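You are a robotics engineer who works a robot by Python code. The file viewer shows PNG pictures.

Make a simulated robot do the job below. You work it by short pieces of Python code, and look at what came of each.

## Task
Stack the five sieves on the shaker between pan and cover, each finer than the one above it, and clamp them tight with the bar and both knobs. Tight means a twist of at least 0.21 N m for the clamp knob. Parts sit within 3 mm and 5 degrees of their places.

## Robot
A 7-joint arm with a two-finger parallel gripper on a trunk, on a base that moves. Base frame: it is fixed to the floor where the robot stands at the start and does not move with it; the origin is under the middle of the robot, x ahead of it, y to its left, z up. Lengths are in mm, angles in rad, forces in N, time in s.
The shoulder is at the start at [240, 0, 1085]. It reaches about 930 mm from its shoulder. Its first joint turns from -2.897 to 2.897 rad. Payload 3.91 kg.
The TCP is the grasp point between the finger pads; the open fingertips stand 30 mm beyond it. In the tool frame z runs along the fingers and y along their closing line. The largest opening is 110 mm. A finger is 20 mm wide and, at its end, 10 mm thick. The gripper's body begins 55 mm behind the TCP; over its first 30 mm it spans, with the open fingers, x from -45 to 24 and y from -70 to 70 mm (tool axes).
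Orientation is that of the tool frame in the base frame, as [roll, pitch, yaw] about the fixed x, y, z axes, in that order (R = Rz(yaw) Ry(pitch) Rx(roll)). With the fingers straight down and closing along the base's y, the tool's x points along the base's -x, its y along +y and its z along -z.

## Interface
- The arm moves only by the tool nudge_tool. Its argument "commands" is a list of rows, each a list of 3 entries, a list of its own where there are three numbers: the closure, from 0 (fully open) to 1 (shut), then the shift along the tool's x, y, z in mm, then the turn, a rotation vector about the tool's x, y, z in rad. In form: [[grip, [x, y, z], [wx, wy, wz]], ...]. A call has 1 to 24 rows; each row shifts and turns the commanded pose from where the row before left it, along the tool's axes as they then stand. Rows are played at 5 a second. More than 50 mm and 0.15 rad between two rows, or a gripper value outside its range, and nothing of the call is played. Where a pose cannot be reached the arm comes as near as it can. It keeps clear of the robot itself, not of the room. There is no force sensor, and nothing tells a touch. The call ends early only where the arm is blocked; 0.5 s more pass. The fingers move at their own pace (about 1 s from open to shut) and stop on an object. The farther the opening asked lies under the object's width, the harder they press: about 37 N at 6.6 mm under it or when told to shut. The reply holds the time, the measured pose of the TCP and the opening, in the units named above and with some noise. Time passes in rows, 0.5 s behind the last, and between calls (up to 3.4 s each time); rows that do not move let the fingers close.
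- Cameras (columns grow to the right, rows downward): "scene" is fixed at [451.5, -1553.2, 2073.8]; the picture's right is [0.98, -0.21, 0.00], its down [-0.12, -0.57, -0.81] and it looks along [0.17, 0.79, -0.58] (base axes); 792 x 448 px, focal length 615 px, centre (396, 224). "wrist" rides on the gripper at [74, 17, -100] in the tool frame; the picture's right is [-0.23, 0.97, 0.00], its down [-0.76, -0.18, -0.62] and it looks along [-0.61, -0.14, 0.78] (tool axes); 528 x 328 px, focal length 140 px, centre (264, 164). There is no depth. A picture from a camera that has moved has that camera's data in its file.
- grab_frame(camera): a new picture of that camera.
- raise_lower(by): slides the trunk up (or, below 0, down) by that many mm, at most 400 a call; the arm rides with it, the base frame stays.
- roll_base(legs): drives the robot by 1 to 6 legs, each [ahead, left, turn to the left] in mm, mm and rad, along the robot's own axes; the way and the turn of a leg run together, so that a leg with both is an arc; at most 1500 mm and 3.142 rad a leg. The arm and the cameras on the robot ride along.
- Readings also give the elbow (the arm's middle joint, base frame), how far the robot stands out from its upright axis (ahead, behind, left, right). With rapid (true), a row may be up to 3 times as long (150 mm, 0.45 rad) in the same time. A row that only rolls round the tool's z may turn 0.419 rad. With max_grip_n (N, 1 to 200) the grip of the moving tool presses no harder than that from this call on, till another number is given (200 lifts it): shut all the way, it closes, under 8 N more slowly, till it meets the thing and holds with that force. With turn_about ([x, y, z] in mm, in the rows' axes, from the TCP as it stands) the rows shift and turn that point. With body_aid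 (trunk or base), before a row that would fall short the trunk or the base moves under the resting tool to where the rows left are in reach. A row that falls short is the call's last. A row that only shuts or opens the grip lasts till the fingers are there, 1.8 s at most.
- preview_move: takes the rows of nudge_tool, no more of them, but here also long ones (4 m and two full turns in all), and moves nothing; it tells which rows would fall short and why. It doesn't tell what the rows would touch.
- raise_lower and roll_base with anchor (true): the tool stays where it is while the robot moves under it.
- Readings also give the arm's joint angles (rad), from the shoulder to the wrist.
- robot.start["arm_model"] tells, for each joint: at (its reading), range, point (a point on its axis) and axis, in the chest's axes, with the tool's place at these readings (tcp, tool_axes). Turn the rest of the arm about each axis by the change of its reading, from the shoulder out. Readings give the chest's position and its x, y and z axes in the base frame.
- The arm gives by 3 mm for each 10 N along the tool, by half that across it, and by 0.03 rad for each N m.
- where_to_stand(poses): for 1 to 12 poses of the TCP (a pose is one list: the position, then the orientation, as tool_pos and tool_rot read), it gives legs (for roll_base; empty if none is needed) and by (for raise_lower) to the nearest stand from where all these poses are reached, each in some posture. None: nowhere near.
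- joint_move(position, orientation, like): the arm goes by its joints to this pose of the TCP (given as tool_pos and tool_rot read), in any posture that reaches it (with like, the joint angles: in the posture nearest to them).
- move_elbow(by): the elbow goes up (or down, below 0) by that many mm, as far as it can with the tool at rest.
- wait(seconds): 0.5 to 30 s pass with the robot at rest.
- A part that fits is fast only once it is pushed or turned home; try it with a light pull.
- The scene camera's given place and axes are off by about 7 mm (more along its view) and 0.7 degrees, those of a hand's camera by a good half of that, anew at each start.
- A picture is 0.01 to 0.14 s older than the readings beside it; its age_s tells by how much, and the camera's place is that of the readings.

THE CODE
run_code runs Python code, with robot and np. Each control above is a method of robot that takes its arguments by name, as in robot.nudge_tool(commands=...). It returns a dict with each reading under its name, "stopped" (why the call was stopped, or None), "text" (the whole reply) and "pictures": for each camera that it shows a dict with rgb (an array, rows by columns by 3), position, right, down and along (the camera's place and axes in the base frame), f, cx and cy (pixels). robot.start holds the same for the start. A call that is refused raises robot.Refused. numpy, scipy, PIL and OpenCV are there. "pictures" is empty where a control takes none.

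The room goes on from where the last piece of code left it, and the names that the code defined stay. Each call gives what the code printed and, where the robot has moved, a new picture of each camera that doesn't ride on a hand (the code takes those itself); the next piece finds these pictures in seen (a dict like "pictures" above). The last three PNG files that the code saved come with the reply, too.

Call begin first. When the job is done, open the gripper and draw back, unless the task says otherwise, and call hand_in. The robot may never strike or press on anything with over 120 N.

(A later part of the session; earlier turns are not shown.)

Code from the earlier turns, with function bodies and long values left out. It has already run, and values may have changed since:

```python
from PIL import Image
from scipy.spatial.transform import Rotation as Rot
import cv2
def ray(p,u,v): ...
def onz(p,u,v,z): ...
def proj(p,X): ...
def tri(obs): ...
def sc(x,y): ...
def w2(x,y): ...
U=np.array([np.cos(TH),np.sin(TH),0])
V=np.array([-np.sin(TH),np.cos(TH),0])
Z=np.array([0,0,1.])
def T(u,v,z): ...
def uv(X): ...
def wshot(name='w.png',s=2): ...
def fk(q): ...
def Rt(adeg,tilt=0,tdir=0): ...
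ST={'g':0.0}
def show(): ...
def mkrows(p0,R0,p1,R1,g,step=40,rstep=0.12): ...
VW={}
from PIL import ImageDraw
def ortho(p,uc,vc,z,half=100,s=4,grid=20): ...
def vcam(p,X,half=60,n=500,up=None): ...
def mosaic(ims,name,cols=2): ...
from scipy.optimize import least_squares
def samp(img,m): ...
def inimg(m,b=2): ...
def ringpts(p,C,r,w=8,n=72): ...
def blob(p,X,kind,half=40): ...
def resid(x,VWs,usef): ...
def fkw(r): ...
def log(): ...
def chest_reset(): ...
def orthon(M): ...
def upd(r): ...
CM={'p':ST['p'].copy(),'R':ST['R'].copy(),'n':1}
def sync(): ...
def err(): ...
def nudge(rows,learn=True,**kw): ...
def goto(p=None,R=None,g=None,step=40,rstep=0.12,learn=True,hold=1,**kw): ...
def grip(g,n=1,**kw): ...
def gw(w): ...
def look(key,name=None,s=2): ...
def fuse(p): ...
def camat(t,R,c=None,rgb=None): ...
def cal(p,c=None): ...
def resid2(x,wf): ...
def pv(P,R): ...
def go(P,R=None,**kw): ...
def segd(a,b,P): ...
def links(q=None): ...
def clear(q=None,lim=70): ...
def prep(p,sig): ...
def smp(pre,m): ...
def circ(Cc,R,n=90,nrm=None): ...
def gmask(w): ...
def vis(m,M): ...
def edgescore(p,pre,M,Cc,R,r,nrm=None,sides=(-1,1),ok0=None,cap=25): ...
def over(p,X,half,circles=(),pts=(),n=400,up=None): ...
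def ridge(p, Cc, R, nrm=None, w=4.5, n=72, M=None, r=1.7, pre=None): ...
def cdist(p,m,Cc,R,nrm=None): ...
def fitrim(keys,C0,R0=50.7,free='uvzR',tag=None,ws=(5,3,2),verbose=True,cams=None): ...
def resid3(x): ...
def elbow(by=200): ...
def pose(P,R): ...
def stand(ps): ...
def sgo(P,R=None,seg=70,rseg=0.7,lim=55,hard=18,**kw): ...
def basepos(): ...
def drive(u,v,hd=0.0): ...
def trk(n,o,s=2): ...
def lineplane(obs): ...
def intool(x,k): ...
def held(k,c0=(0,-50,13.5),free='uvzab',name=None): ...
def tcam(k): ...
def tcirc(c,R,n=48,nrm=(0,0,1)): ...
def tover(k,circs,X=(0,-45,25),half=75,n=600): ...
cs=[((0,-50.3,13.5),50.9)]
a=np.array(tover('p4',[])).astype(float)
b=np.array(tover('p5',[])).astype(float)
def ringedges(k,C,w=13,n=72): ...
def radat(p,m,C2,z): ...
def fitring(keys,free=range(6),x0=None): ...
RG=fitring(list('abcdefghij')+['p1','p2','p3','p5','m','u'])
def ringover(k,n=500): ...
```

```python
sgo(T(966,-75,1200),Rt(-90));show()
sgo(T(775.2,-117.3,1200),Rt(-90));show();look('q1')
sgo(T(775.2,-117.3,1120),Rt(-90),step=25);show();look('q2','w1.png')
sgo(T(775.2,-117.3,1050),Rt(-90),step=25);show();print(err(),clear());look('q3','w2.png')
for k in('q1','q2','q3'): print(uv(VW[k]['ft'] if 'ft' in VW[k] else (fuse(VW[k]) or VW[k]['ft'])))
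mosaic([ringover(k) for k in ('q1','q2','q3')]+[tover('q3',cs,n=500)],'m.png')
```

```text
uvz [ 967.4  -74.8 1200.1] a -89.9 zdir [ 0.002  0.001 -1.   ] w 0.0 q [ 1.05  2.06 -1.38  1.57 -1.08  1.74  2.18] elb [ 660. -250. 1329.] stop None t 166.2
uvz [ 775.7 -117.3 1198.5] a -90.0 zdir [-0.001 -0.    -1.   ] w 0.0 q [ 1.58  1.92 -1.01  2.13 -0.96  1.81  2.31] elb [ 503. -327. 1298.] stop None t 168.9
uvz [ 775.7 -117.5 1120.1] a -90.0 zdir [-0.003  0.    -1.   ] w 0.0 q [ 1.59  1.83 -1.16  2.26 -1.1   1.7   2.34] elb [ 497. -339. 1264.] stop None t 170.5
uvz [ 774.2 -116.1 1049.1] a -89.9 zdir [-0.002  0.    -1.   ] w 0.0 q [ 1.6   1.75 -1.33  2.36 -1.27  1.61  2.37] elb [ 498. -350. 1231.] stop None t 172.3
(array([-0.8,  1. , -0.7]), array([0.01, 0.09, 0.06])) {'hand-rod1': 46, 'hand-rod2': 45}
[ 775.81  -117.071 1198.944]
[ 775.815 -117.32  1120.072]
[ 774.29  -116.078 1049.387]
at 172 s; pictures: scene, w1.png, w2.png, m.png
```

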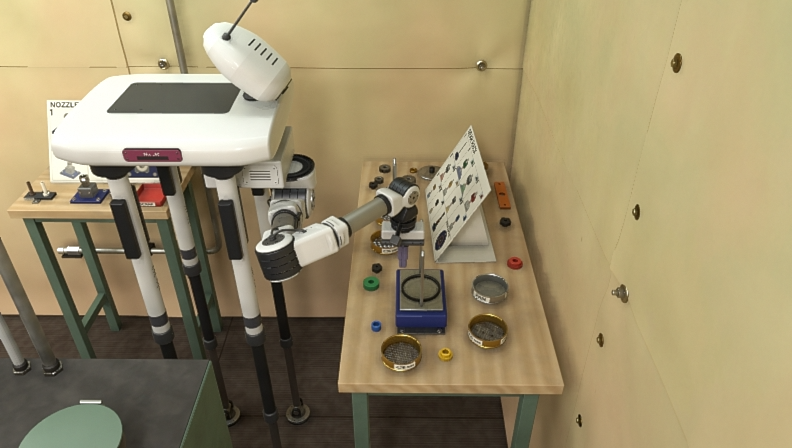

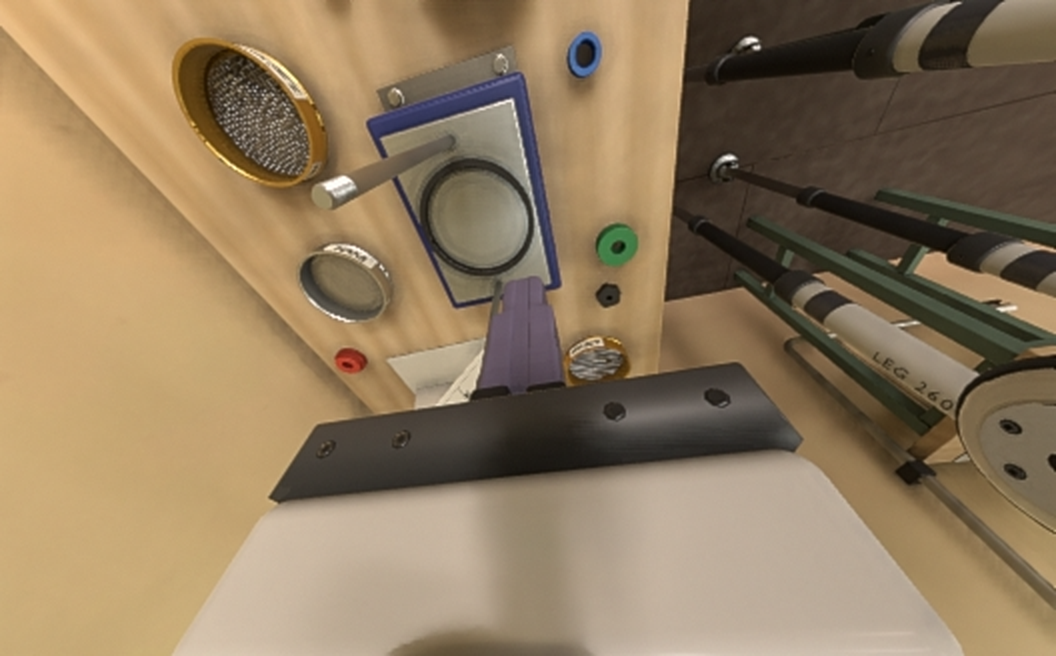

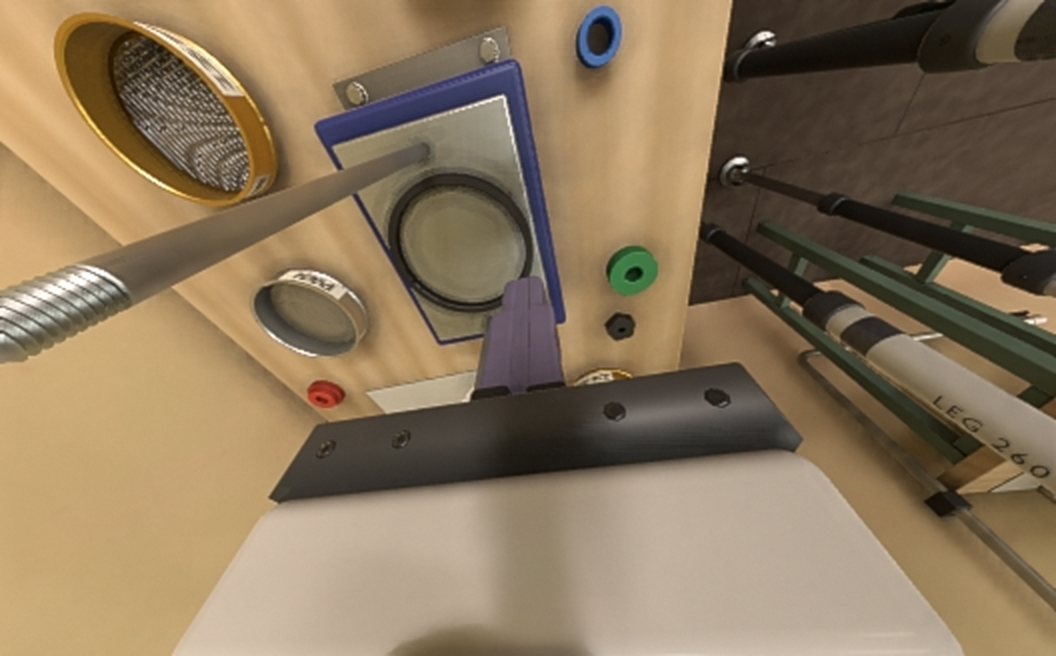

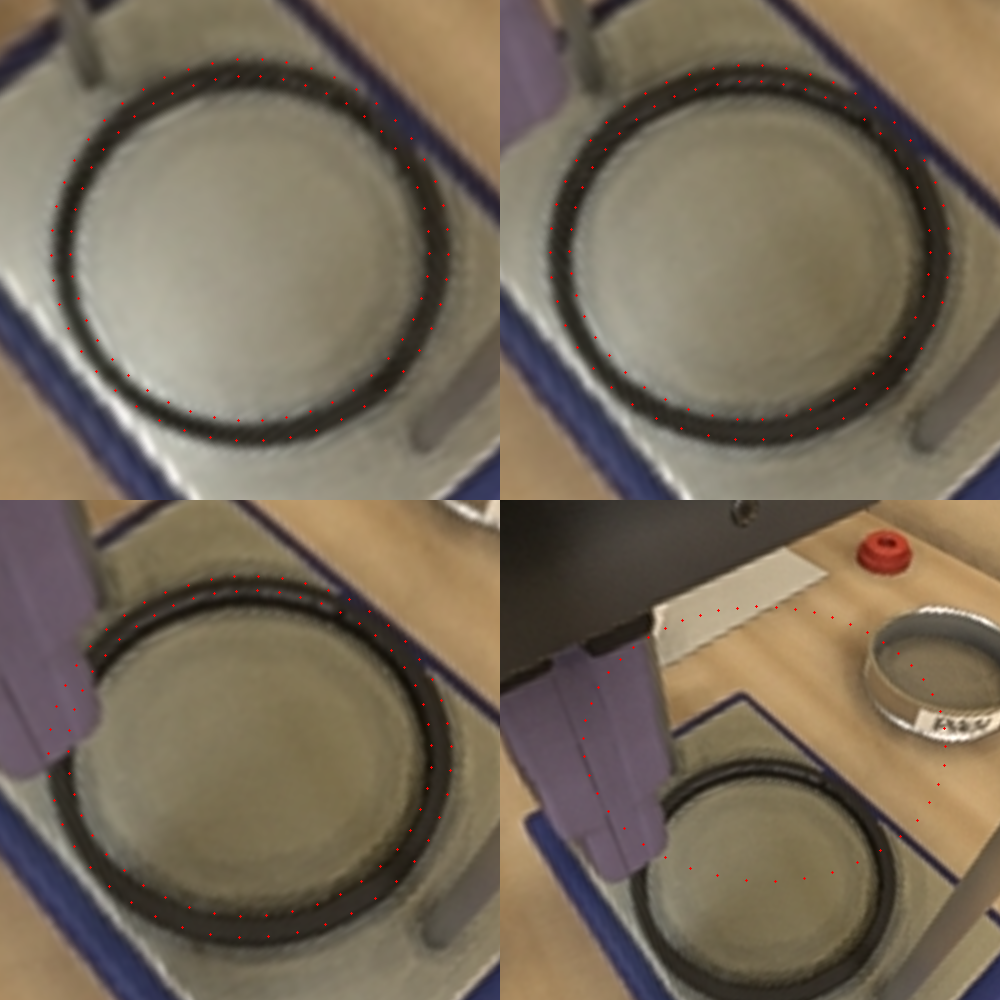

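```python
LOG=[]
_upd=upd
def upd(r):
    _upd(r)
    if 'tool_pos' in r: LOG.append((r['time'],uv(ST['p']).round(1).tolist(),r['gripper_width']))
    return r
sgo(T(775,-117.3,1200),Rt(-90),g=gw(24))
sgo(T(970,-70,1200),Rt(-90));elbow()
sgo(T(975,-65,1040),Rt(-90));elbow();look('p1')
x=fitrim(['p1'],T(1025,-65,911.4),50.9,'uv',ws=(12,8,5,3,2))
sgo(T(x[0]-50,x[1]+15,985),Rt(-90));elbow();look('p2','w1.png')
xp=fitrim(['p1','p2'],T(*x[:3]),50.9,'uvz')
mosaic([over(cal(VW[k]),T(*xp[:3]),70,[(T(*xp[:3]),50.9)],n=500) for k in('p1','p2')],'m.png')
```

```text
['p1'] [1026.631  -69.183  911.4     50.9      0.       0.   ] n 60 mad 0.44
['p1', 'p2'] [1027.577  -68.748  909.434   50.9      0.       0.   ] n 121 mad 0.26
at 184 s; pictures: scene, w1.png, m.png
```

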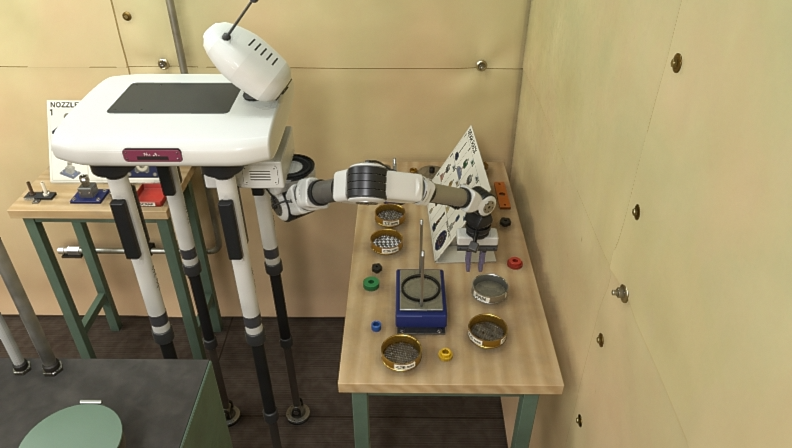

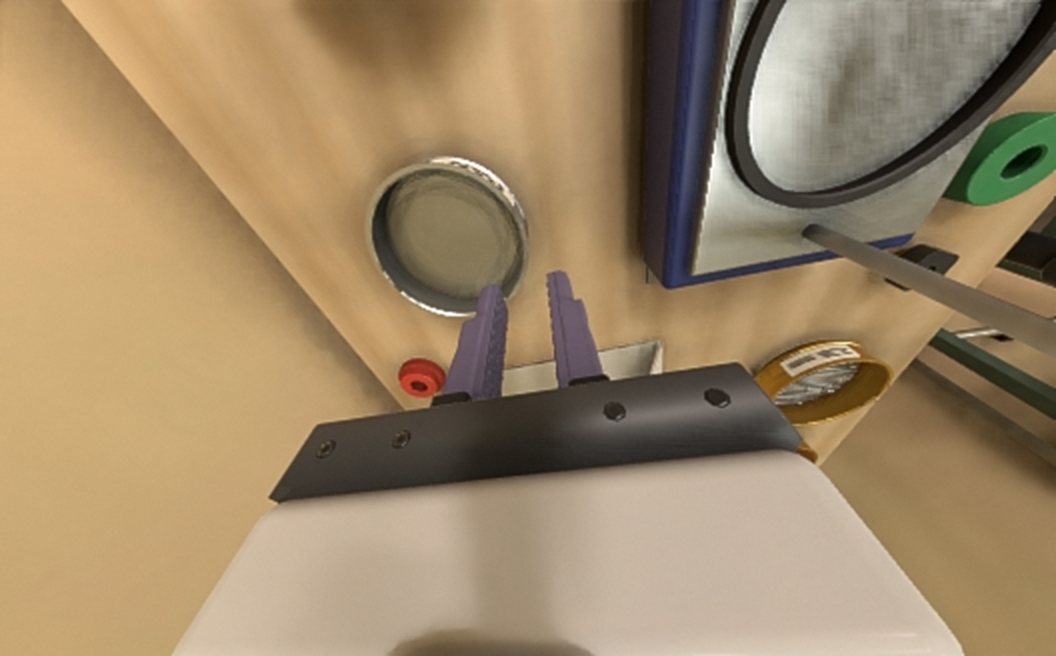

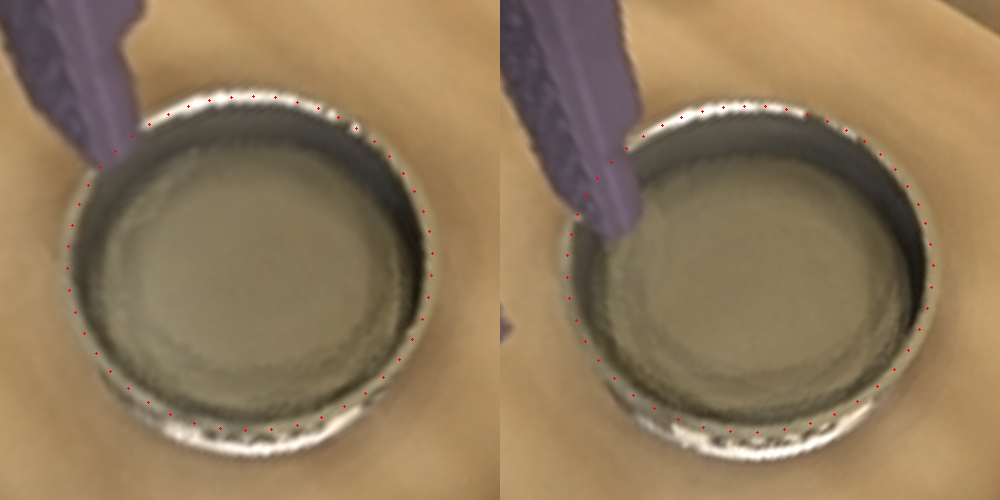

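```python
sgo(T(977.2,-69,955),Rt(-90),g=gw(20));elbow()
goto(T(977.2,-69,922),Rt(-90),step=15);show();look('p3')
grip(1,3);show();look('p4')
goto(CM['p']+Z*3.5,step=10);show();look('p5')
for i in range(3):
    upd(robot.wait(seconds=2));print('wait',ST['w'])
look('p6')
elbow(40);print('elbow',ST['w']);show();look('p7')
goto();print('after',ST['w']);look('p8')
cs=[((0,-50.3,10.5),50.9)]
mosaic([tover(k,cs,n=440) for k in ('p3','p4','p5','p6','p7','p8')],'m.png',3)
```

```text
uvz [978.1 -69.8 921.7] a -90.0 zdir [ 0.008 -0.001 -1.   ] w 20.1 q [ 0.88  2.05 -2.1   1.77 -1.13  1.    2.2 ] elb [ 705. -229. 1306.] stop None t 186.8
uvz [978.1 -69.9 921. ] a -89.9 zdir [-0.001 -0.001 -1.   ] w 3.1 q [ 0.88  2.05 -2.11  1.76 -1.13  1.01  2.2 ] elb [ 706. -226. 1304.] stop None t 188.0
uvz [977.5 -69.4 924.6] a -90.1 zdir [-0.003  0.002 -1.   ] w 3.1 q [ 0.89  2.04 -2.08  1.76 -1.14  1.03  2.21] elb [ 703. -232. 1303.] stop None t 188.6
wait 3.1
wait 3.1
wait 3.1
elbow 3.1
uvz [977.8 -69.2 925.3] a -89.9 zdir [-0.001  0.001 -1.   ] w 3.1 q [ 0.8   2.15 -2.24  1.76 -0.98  0.91  2.12] elb [ 708. -199. 1335.] stop None t 195.3
after 3.1
at 196 s; pictures: scene, m.png
```

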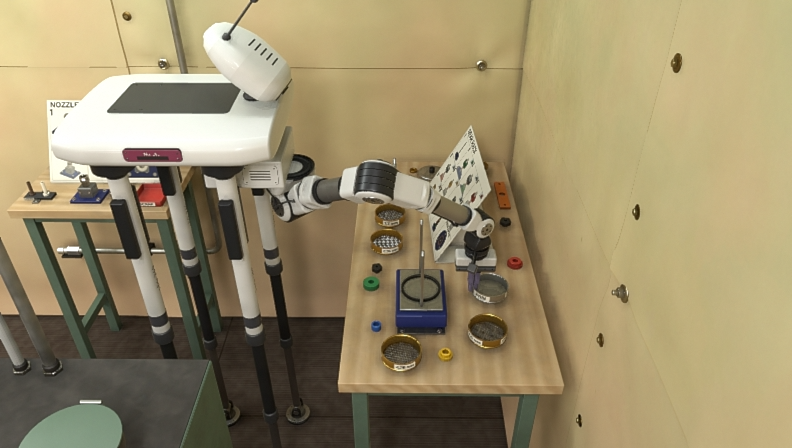

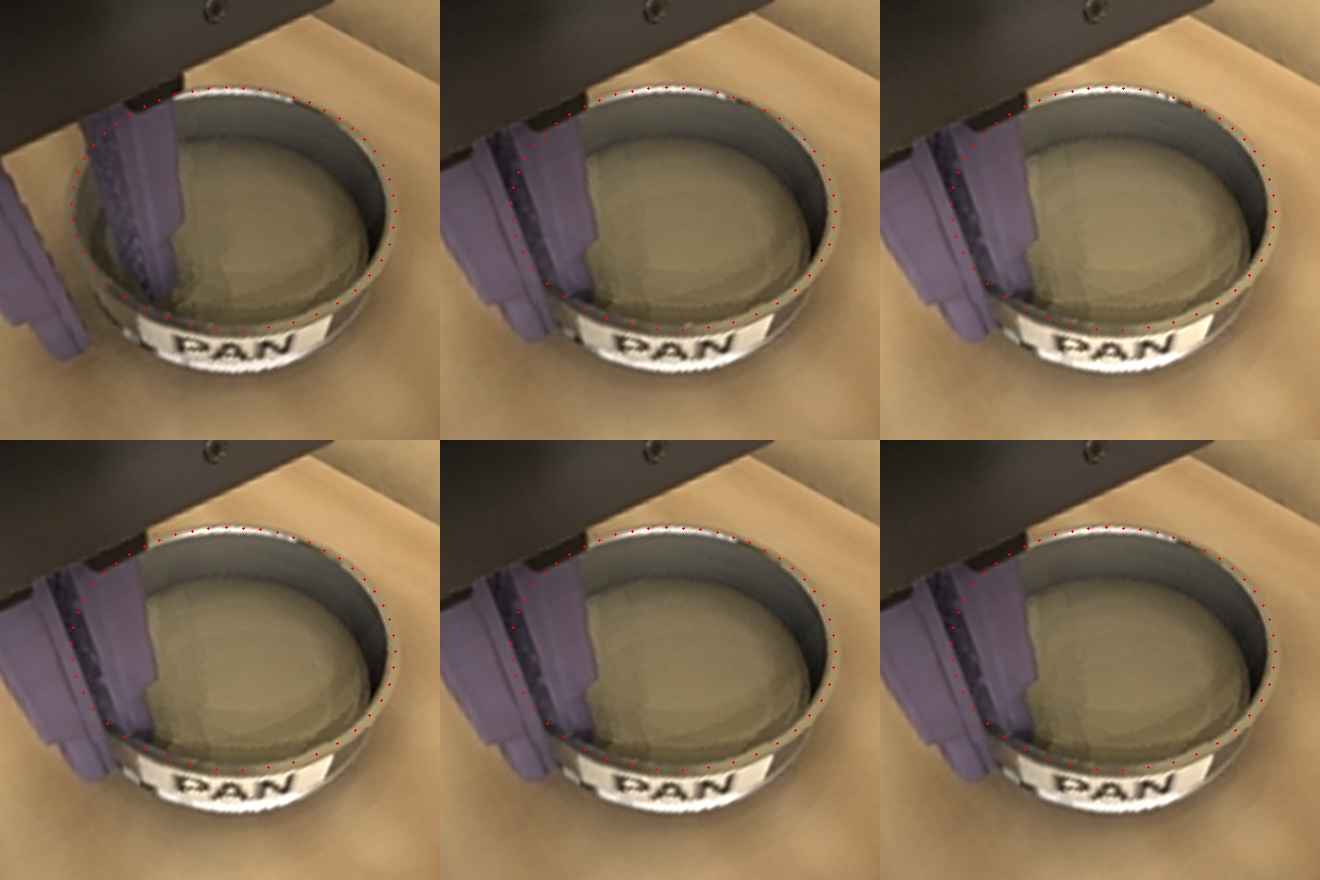

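```python
def slip(k0,k1,X=(0,-55,25),half=55):
    a=vcam(tcam(k0),np.array(X,float),half,220,up=[0,0,-1])['rgb'];b=vcam(tcam(k1),np.array(X,float),half,220,up=[0,0,-1])['rgb']
    out=[]
    for (x0,y0,x1,y1) in((70,8,170,50),(40,165,170,212)):
        A=cv2.cvtColor(a,cv2.COLOR_RGB2GRAY).astype(np.float32);B=cv2.cvtColor(b,cv2.COLOR_RGB2GRAY).astype(np.float32)
        r=cv2.matchTemplate(B[max(y0-8,0):y1+8,x0-8:x1+8],A[y0:y1,x0:x1],cv2.TM_CCOEFF_NORMED);_,mx,_,l=cv2.minMaxLoc(r)
        out.append(((l[0]-8)*.5,(l[1]-8)*.5,round(mx,2)))
    return out
p0=CM['p'].copy()+Z*5
goto(p0,step=5)
for i,(d,s) in enumerate([(-V*30,10),(0*V,15),(-V*30,31),(0*V,31),(U*20,20),(0*V,20),(Z*15,16),(0*V,16)]):
    goto(p0+d,step=s,hold=0);look('t');print(i,ST['w'],slip('p8','t'),clear())
    if ST['w']<1: break
    if i%2: elbow(60)
mosaic([tover(k,cs,n=500) for k in ('p8','t')],'m.png')
```

```text
0 3.1 [(0.0, 0.0, 0.99), (0.0, 0.0, 0.98)] {'fore1-rod1': 59}
1 3.1 [(0.0, 0.0, 0.99), (0.0, 0.0, 1.0)] {'fore1-rod1': 51, 'tube-rod1': 69}
2 3.1 [(0.0, 0.0, 0.99), (0.0, 0.0, 0.98)] {'fore1-rod1': 60}
3 3.1 [(0.0, 0.0, 0.99), (0.0, 0.0, 1.0)] {'fore1-rod1': 55}
4 3.1 [(0.0, 0.0, 0.98), (0.0, 0.0, 1.0)] {}
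5 3.1 [(0.0, 0.0, 0.99), (0.0, 0.0, 1.0)] {'fore1-rod1': 63}
6 3.1 [(0.0, 0.0, 0.87), (0.0, 0.0, 0.99)] {}
7 3.1 [(0.0, 0.0, 0.99), (0.0, 0.0, 1.0)] {'fore1-rod1': 63}
at 205 s; pictures: scene, m.png
```

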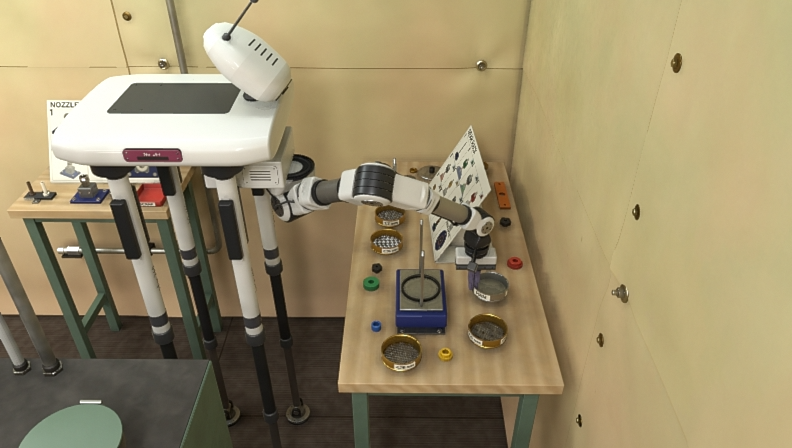

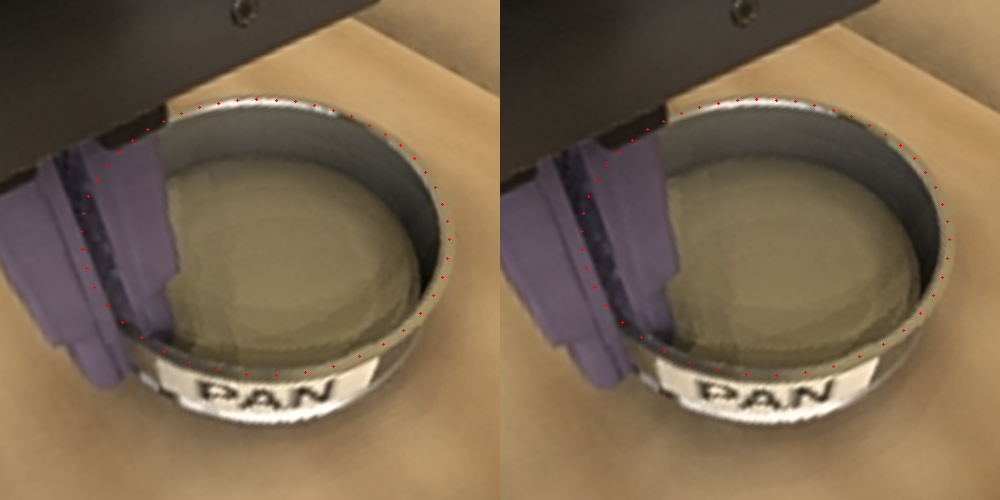

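```python
def carry(P,R=None,seg=50,step=17,rstep=0.08,wmin=1.0,**kw):
    R=CM['R'].copy() if R is None else R;P=np.array(P,float)
    t=pv(P,R)
    if 'every row' not in t: raise RuntimeError('PREVIEW '+t)
    p0=CM['p'].copy();R0=CM['R'].copy();rv=Rot.from_matrix(R0.T@R).as_rotvec()
    n=int(max(1,np.ceil(np.linalg.norm(P-p0)/seg),np.ceil(np.linalg.norm(rv)/0.5)))
    for i in range(1,n+1):
        c={k:v for k,v in clear(lim=55).items() if k[:4] in('uppe','fore','tube')}
        if c:
            elbow(80);c={k:v for k,v in clear(lim=18).items() if k[:4] in('uppe','fore','tube')}
            if c: raise RuntimeError('TOO CLOSE %s'%c)
        if not goto(p0+(P-p0)*i/n,R0@Rot.from_rotvec(rv*i/n).as_matrix(),hold=int(i==n),step=step,rstep=rstep,**kw): raise RuntimeError('stopped')
        if ST['w']<wmin: show();raise RuntimeError('LOST')
    return True
carry(T(977,-117.3,960));carry(T(977,-117.3,1100));show();look('t');print(slip('p8','t'))
carry(T(774.9,-117.3,1100));show();look('q1','w1.png');print(slip('p8','q1'))
carry(T(774.9,-117.3,1010));show();look('q2','w2.png');print(slip('p8','q2'),err())
for k in('q1','q2'): fuse(VW[k]);print(uv(VW[k]['ft']))
mosaic([ringover(k) for k in ('q1','q2')]+[tover('q2',cs,n=500)],'m.png',3)
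```

```text
uvz [ 975.8 -118.1 1101.1] a -90.0 zdir [ 0.003  0.001 -1.   ] w 3.1 q [ 1.11  1.91 -1.5   1.65 -1.23  1.61  2.14] elb [ 656. -283. 1281.] stop None t 210.3
[(0.0, 0.0, 0.99), (0.0, 0.0, 0.99)]
uvz [ 775.2 -117.5 1099.8] a -90.0 zdir [ 0.003  0.001 -1.   ] w 3.1 q [ 1.64  1.91 -1.24  2.3  -1.1   1.57  2.3 ] elb [ 486. -332. 1286.] stop None t 215.7
[(-1.0, 0.0, 0.72), (0.0, 0.0, 0.98)]
uvz [ 774.8 -117.4 1009.9] a -89.9 zdir [ 0.004  0.001 -1.   ] w 3.1 q [ 1.61  1.83 -1.48  2.39 -1.33  1.44  2.35] elb [ 494. -345. 1254.] stop None t 217.8
[(0.0, 0.0, 0.94), (0.0, 0.0, 0.98)] (array([-0.1, -0.1, -0.1]), array([ 0.02, -0.07,  0.06]))
[ 775.124 -117.189 1099.865]
[ 775.176 -117.202 1009.823]
at 218 s; pictures: scene, w1.png, w2.png, m.png
```

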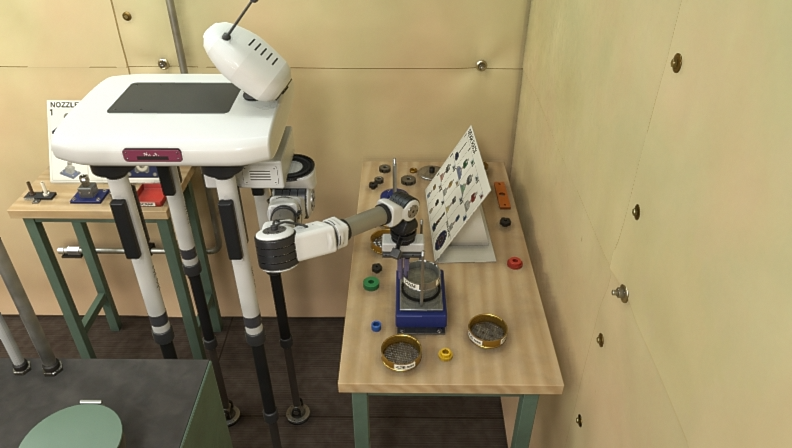

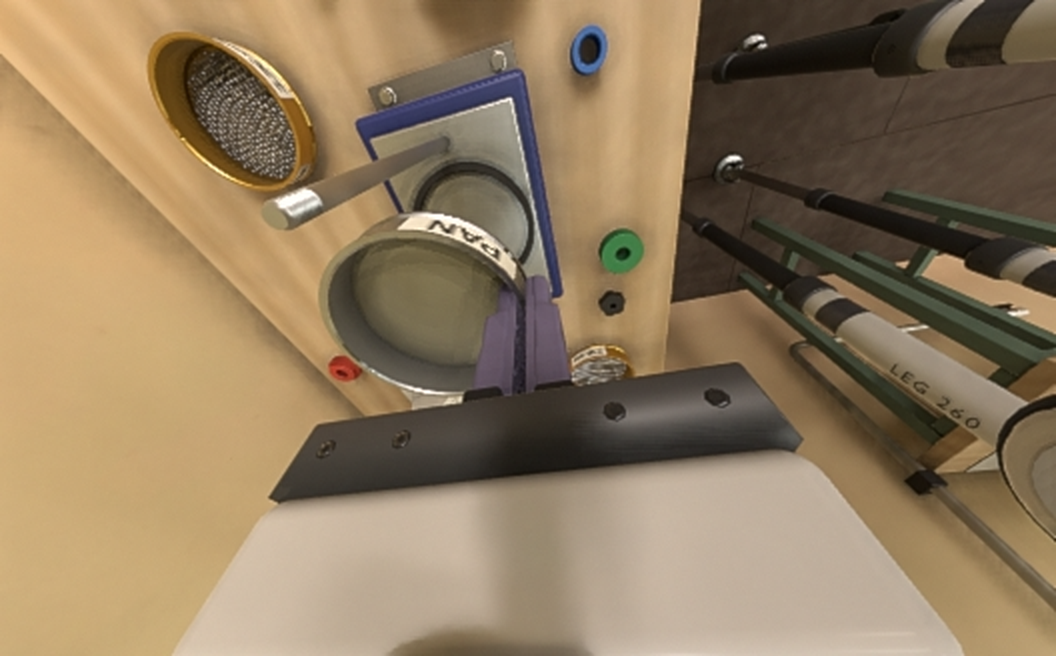

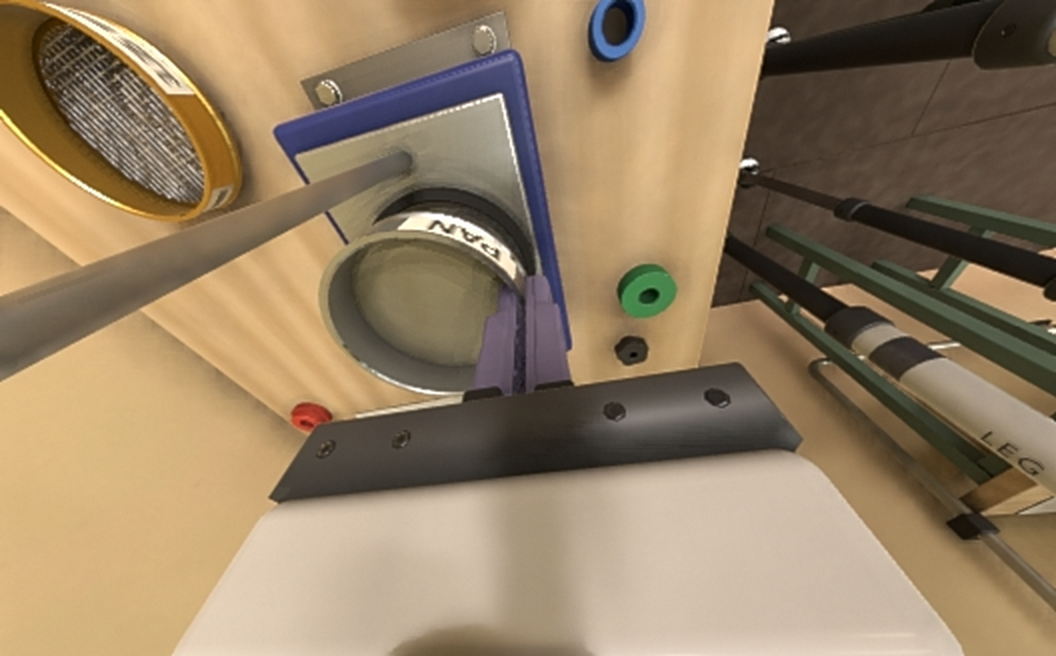

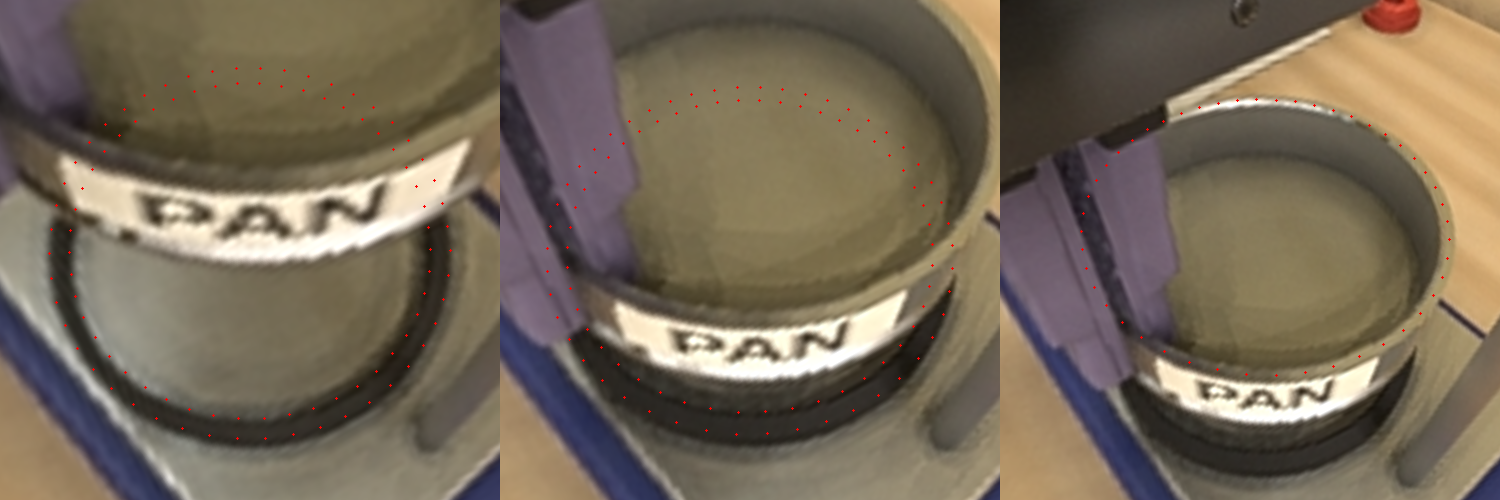

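```python
def descend(u,v,zs,R=None,key='d'):
    for z in zs:
        goto(T(u,v,z),R,step=4,learn=False,hold=1);p=look(key);fuse(p)
        e=uv(p['ft']-CM['p']);er=np.degrees(uv(Rot.from_matrix(p['fR']@CM['R'].T).as_rotvec()))
        print(z,'err',e.round(1),'rot',er.round(2),'w',ST['w'])
        if e[2]>3.2: print('held up');return False
    return True
descend(775.0,-117.3,[995,990,986,983,980])
print(slip('p8','d'))
mosaic([ringover('d'),tover('d',cs,n=500)],'m.png')
```

```text
995 err [ 0.   1.2 -0.8] rot [-0.02 -0.01  0.03] w 3.1
990 err [-0.1  1.  -1.1] rot [ 0.04 -0.02  0.02] w 3.1
986 err [ 0.2  1.  -0. ] rot [-0.03 -0.07  0.01] w 3.1
983 err [ 0.1  0.4 -0.6] rot [ 0.01 -0.03 -0.01] w 3.1
980 err [0.  0.5 1.4] rot [-0.01 -0.12  0.02] w 3.1
[(0.0, 0.0, 0.98), (0.0, 0.0, 0.97)]
at 222 s; pictures: scene, m.png
```

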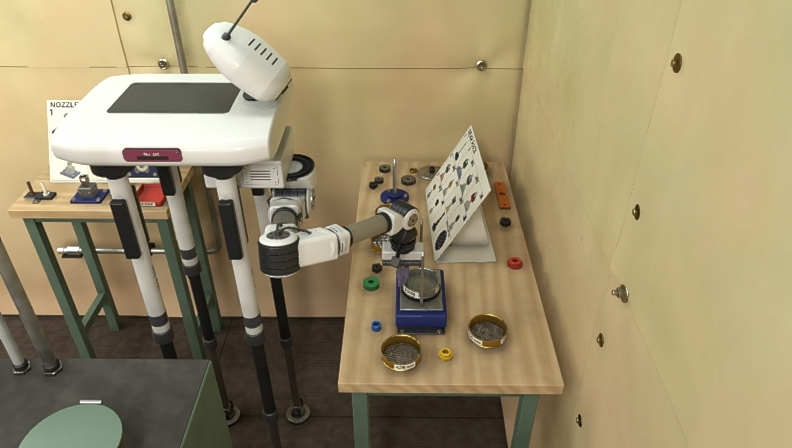

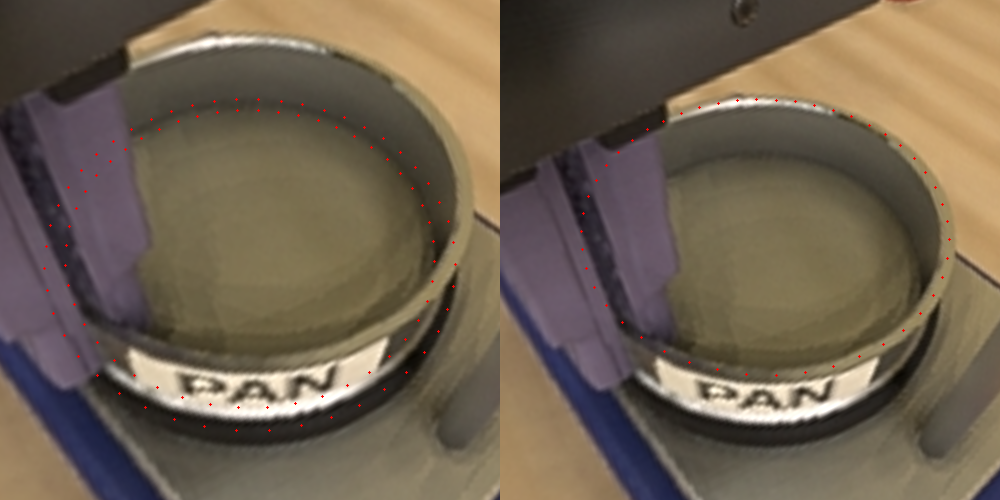

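```python
descend(775.0,-117.3,[978]);descend(775.0,-117.3,[981])
grip(gw(20),2);print(ST['w'])
goto(T(775,-117.3,1030),step=15);look('r1')
goto(T(775,-100,1100),step=25);look('r2','w1.png')
for k in('r1','r2'): fitrim([k],T(825.2,-117.3,971.4),50.9,'uvz')
x0_=fitrim(['r1','r2'],T(825.2,-117.3,971.4),50.9,'uvzab')
xs=fitrim(['r1','r2'],T(825.2,-117.3,971.4),50.9,'uvz')
mosaic([over(cal(VW[k]),T(*xs[:3]),70,[(T(*xs[:3]),50.9)],n=500) for k in('r1','r2')],'m.png')
```

```text
978 err [-0.2  0.4  3. ] rot [ 0.03 -0.32 -0.01] w 3.1
981 err [0.2 0.5 0.5] rot [-0.06 -0.03 -0.02] w 3.1
19.9
['r1'] [ 824.761 -117.152  970.485   50.9      0.       0.   ] n 52 mad 0.17
['r2'] [ 825.062 -117.253  969.703   50.9      0.       0.   ] n 60 mad 0.24
['r1', 'r2'] [ 824.91  -117.164  970.167   50.9     -0.003    0.014] n 112 mad 0.2
['r1', 'r2'] [ 825.068 -117.184  969.923   50.9      0.       0.   ] n 113 mad 0.26
at 226 s; pictures: scene, w1.png, m.png
```

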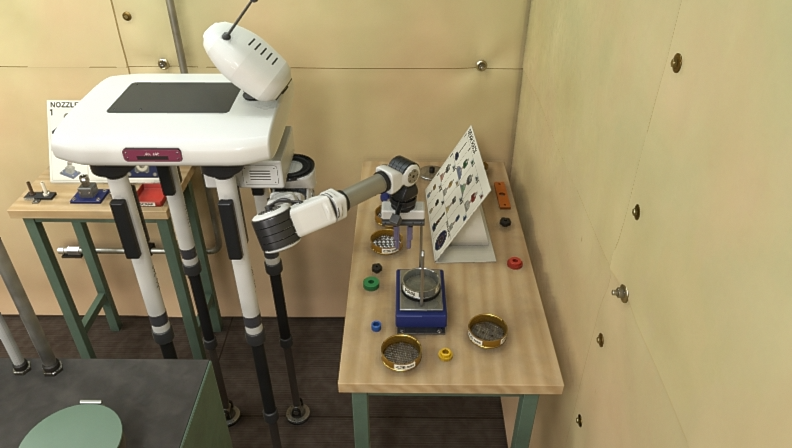

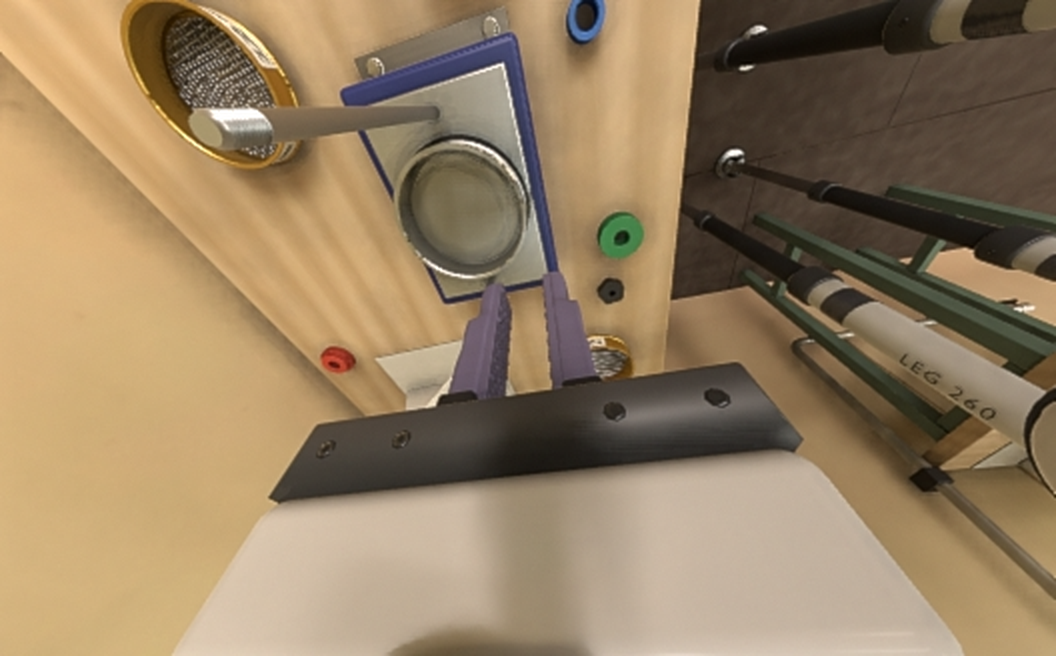

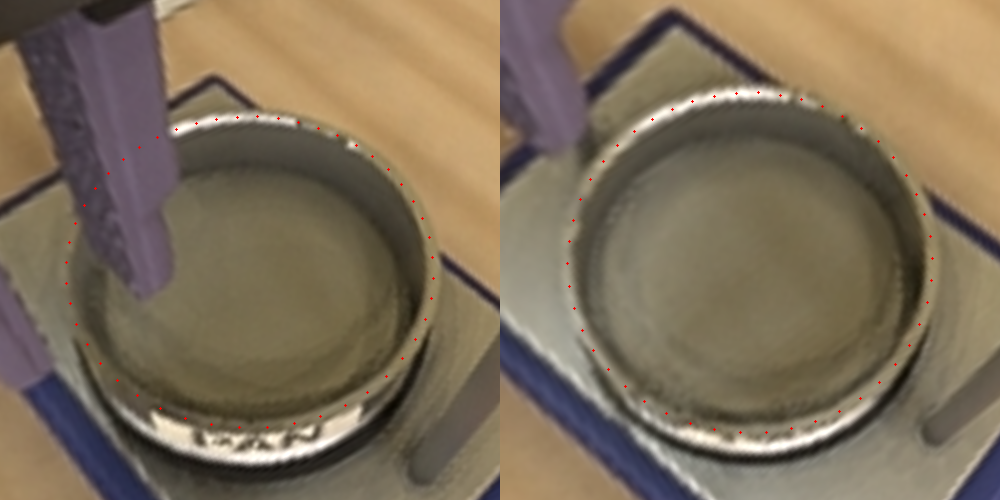

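```python
trk('rod1 top',{'q1':(277,214),'r2':(207,129)})
def ydir(a): return Rt(a)[:,1]
def pinch(c,a,ztop=1195,zg=923.0):
    C0=T(c[0],c[1],0);R=Rt(a);off=50.1*R[:,1]
    assert sgo(C0+off+Z*ztop,R,g=gw(22))
    assert sgo(C0+off+Z*1030,R);look('p1')
    assert sgo(C0+off-R[:,0]*15+Z*975,R);look('p2')
    x=fitrim(['p1','p2'],C0+Z*911,50.9,'uvz');x=fitrim(['p1','p2'],T(x[0],x[1],911),50.9,'uv')
    assert np.hypot(x[0]-c[0],x[1]-c[1])<5
    C0=T(x[0],x[1],0)
    assert sgo(C0+off+Z*955,R)
    if {k:v for k,v in clear(lim=85).items() if k[:4] in('uppe','fore','tube')}: elbow()
    goto(C0+off+Z*zg,R,step=12);look('p3');show();print(clear(),err())
    grip(1,3);look('p4');print('w',ST['w'])
    goto(CM['p']+Z*8,step=4);look('p5');print('w',ST['w'],slip('p4','p5'))
    zt=uv(cal(VW['p4']) and VW['p4']['ft'])[2]
    cs=[((0,-50.3,zt-911),50.9)];print('grip z',zt)
    mosaic([tover(k,cs,n=500) for k in('p3','p4','p5')],'m.png',3)
    return zt,cs
goto(T(775,-100,1195))
sgo(T(760,100,1195),Rt(-30))
zt,cs=pinch((730.1,306),0)
```

```text
rod1 top [ 825.  -188.3 1125.8] [0.4, 0.4]
['p1', 'p2'] [730.856 305.45  911.397  50.9     0.      0.   ] n 115 mad 0.2
['p1', 'p2'] [730.741 305.59  911.     50.9     0.      0.   ] n 117 mad 0.23
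uvz [731.3 255.7 923.2] a 0.3 zdir [-0.003  0.005 -1.   ] w 21.8 q [ 0.33  1.89 -1.81  2.28 -1.48  1.18  1.9 ] elb [ 810.  -72. 1263.] stop None t 239.9
{'fore1-rod2': 66} (array([0.5, 0.2, 0.2]), array([0.24, 0.16, 0.21]))
w 3.2
w 3.2 [(0.0, 0.0, 0.99), (0.0, 0.0, 0.98)]
grip z 923.4543115091892
at 242 s; pictures: scene, m.png
```

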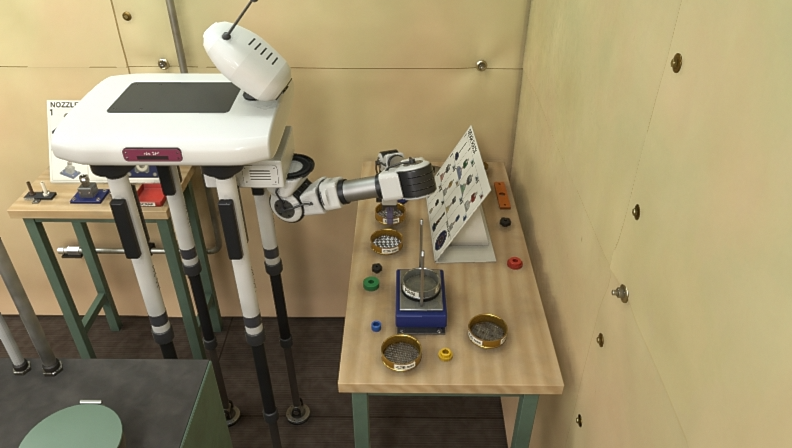

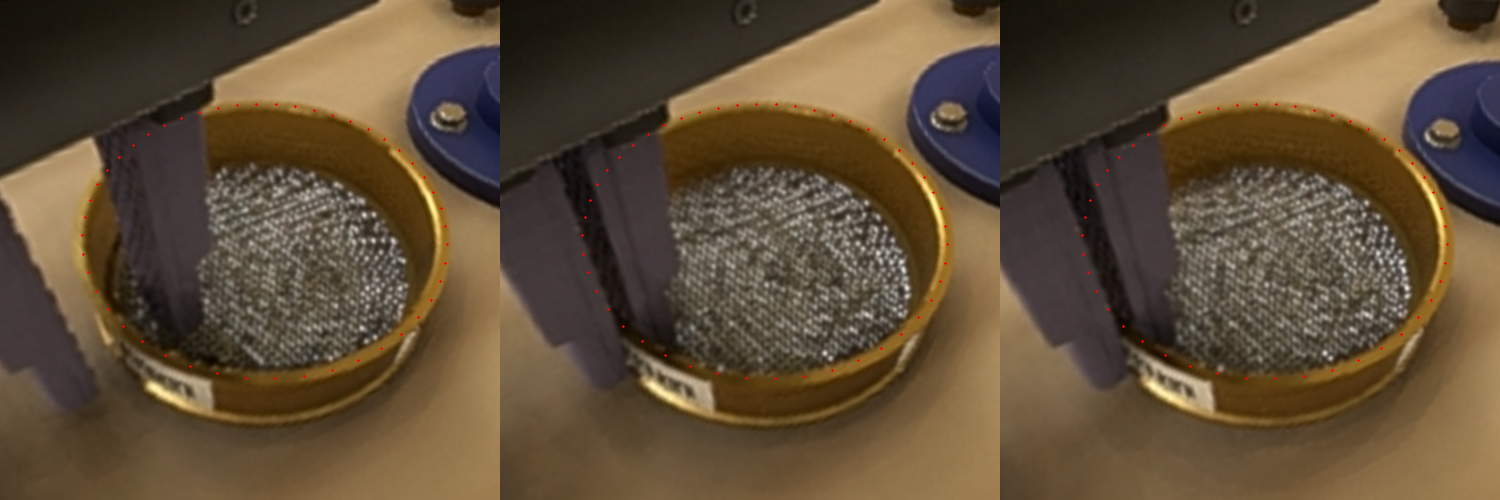

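```python
def heldfit(k,z0):
    c=tcam(k);M=gmask(VW[k]['w']);pre=prep(c,0);x=np.array([0,-50.3,z0])
    for w in(3,2):
        m=ridge(c,x,50.9,None,w,144,M,pre=pre)
        o=least_squares(lambda y:np.r_[cdist(c,m,y,50.9),(y-[0,-50.3,z0])*[2,4,2]],x,loss='cauchy',f_scale=.5);x=o.x
    return x
print(heldfit('p5',zt-911),heldfit('p8',10.5))
carry(T(735,250,985))
carry(T(755,90,1000),Rt(-45));show()
carry(T(760,70,1190),Rt(-60));show()
carry(T(774.8,-117.2,1190),Rt(-90));show();look('q0')
carry(T(774.8,-117.2,1120));look('q1')
carry(T(774.8,-117.2,1050));look('q2','w2.png');show();print(slip('p5','q2'),err(),heldfit('q2',zt-911))
mosaic([over(cal(VW[k]),T(*xs[:3]),70,[(T(*xs[:3]),50.9)],n=500) for k in('q0','q1','q2')],'m.png',3)
```

```text
[  0.134 -50.265  12.834] [  0.015 -50.005  10.534]
uvz [ 754.8   89.  1000.8] a -45.0 zdir [ 0. -0. -1.] w 3.2 q [ 0.99  1.9  -1.5   2.48 -1.31  1.35  2.26] elb [ 690. -262. 1275.] stop None t 247.9
uvz [ 760.7   69.6 1191.4] a -59.9 zdir [-0.002  0.    -1.   ] w 3.4 q [ 1.11  2.02 -1.    2.22 -0.87  1.7   2.35] elb [ 642. -264. 1326.] stop None t 252.1
uvz [ 775.  -115.3 1190.5] a -89.9 zdir [ 0.003  0.002 -1.   ] w 3.2 q [ 1.55  1.87 -1.    2.15 -0.99  1.84  2.34] elb [ 507. -334. 1280.] stop None t 256.4
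uvz [ 774.5 -116.6 1049.6] a -90.3 zdir [-0.     0.002 -1.   ] w 3.2 q [ 1.6   1.78 -1.34  2.35 -1.25  1.58  2.36] elb [ 498. -344. 1237.] stop None t 260.3
[(4.0, 1.5, 0.85), (0.0, 0.0, 0.76)] (array([-0.3,  0.5, -0.3]), array([ 0.09,  0.05, -0.25])) [  0.128 -50.314  12.914]
at 260 s; pictures: scene, w2.png, m.png
```

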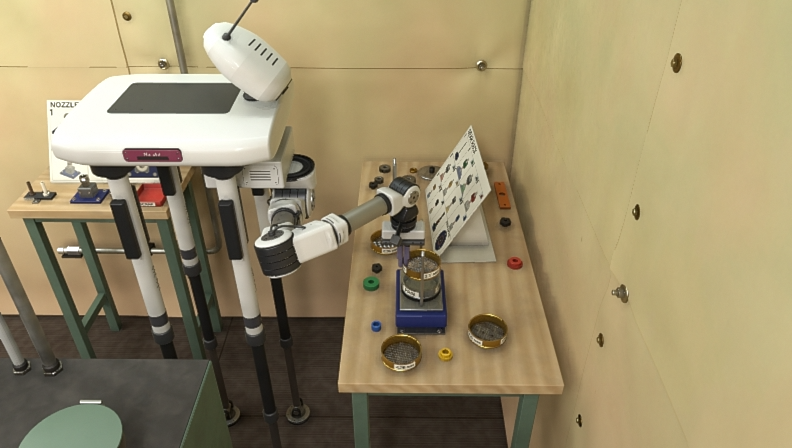

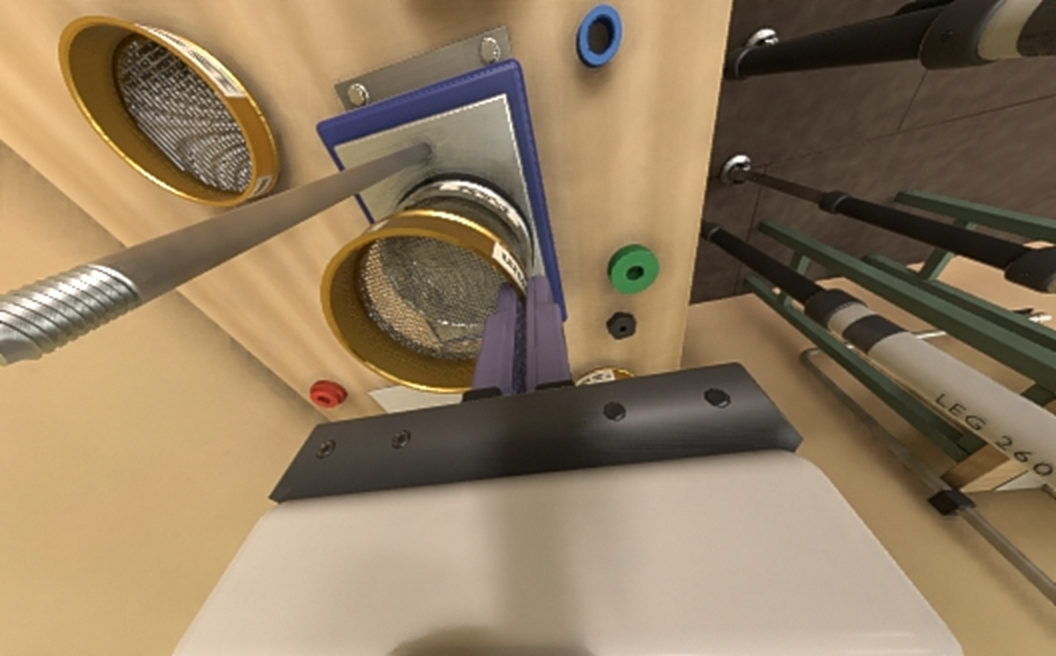

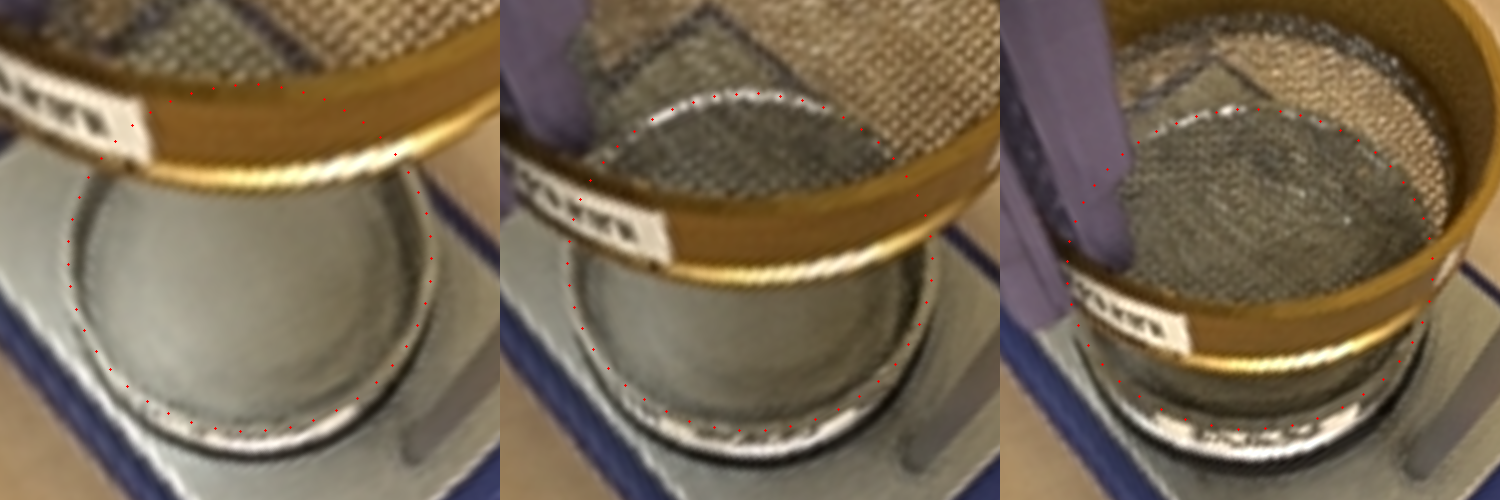

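```python
carry(T(774.8,-117.2,1025));print(err())
descend(774.8,-117.2,[1018,1014,1011,1009,1007,1005])
print(heldfit('d',zt-911))
tover('d',cs,n=600).save('m.png')
```

```text
(array([-0.3,  0.4,  1.4]), array([ 0.04,  0.02, -0.18]))
1018 err [0.3 0.4 0.3] rot [ 0.04  0.02 -0.17] w 3.2
1014 err [ 0.3  0.9 -0.3] rot [ 0.05  0.03 -0.21] w 3.2
1011 err [0.7 0.7 0.1] rot [ 0.05  0.04 -0.15] w 3.2
1009 err [1.  0.8 1. ] rot [ 0.04 -0.1  -0.2 ] w 3.2
1007 err [0.9 0.6 2.7] rot [ 0.08 -0.16 -0.13] w 3.2
1005 err [0.9 0.6 4.2] rot [ 0.1  -0.18 -0.13] w 3.2
held up
[  0.176 -50.312  12.837]
at 265 s; pictures: scene, m.png
```

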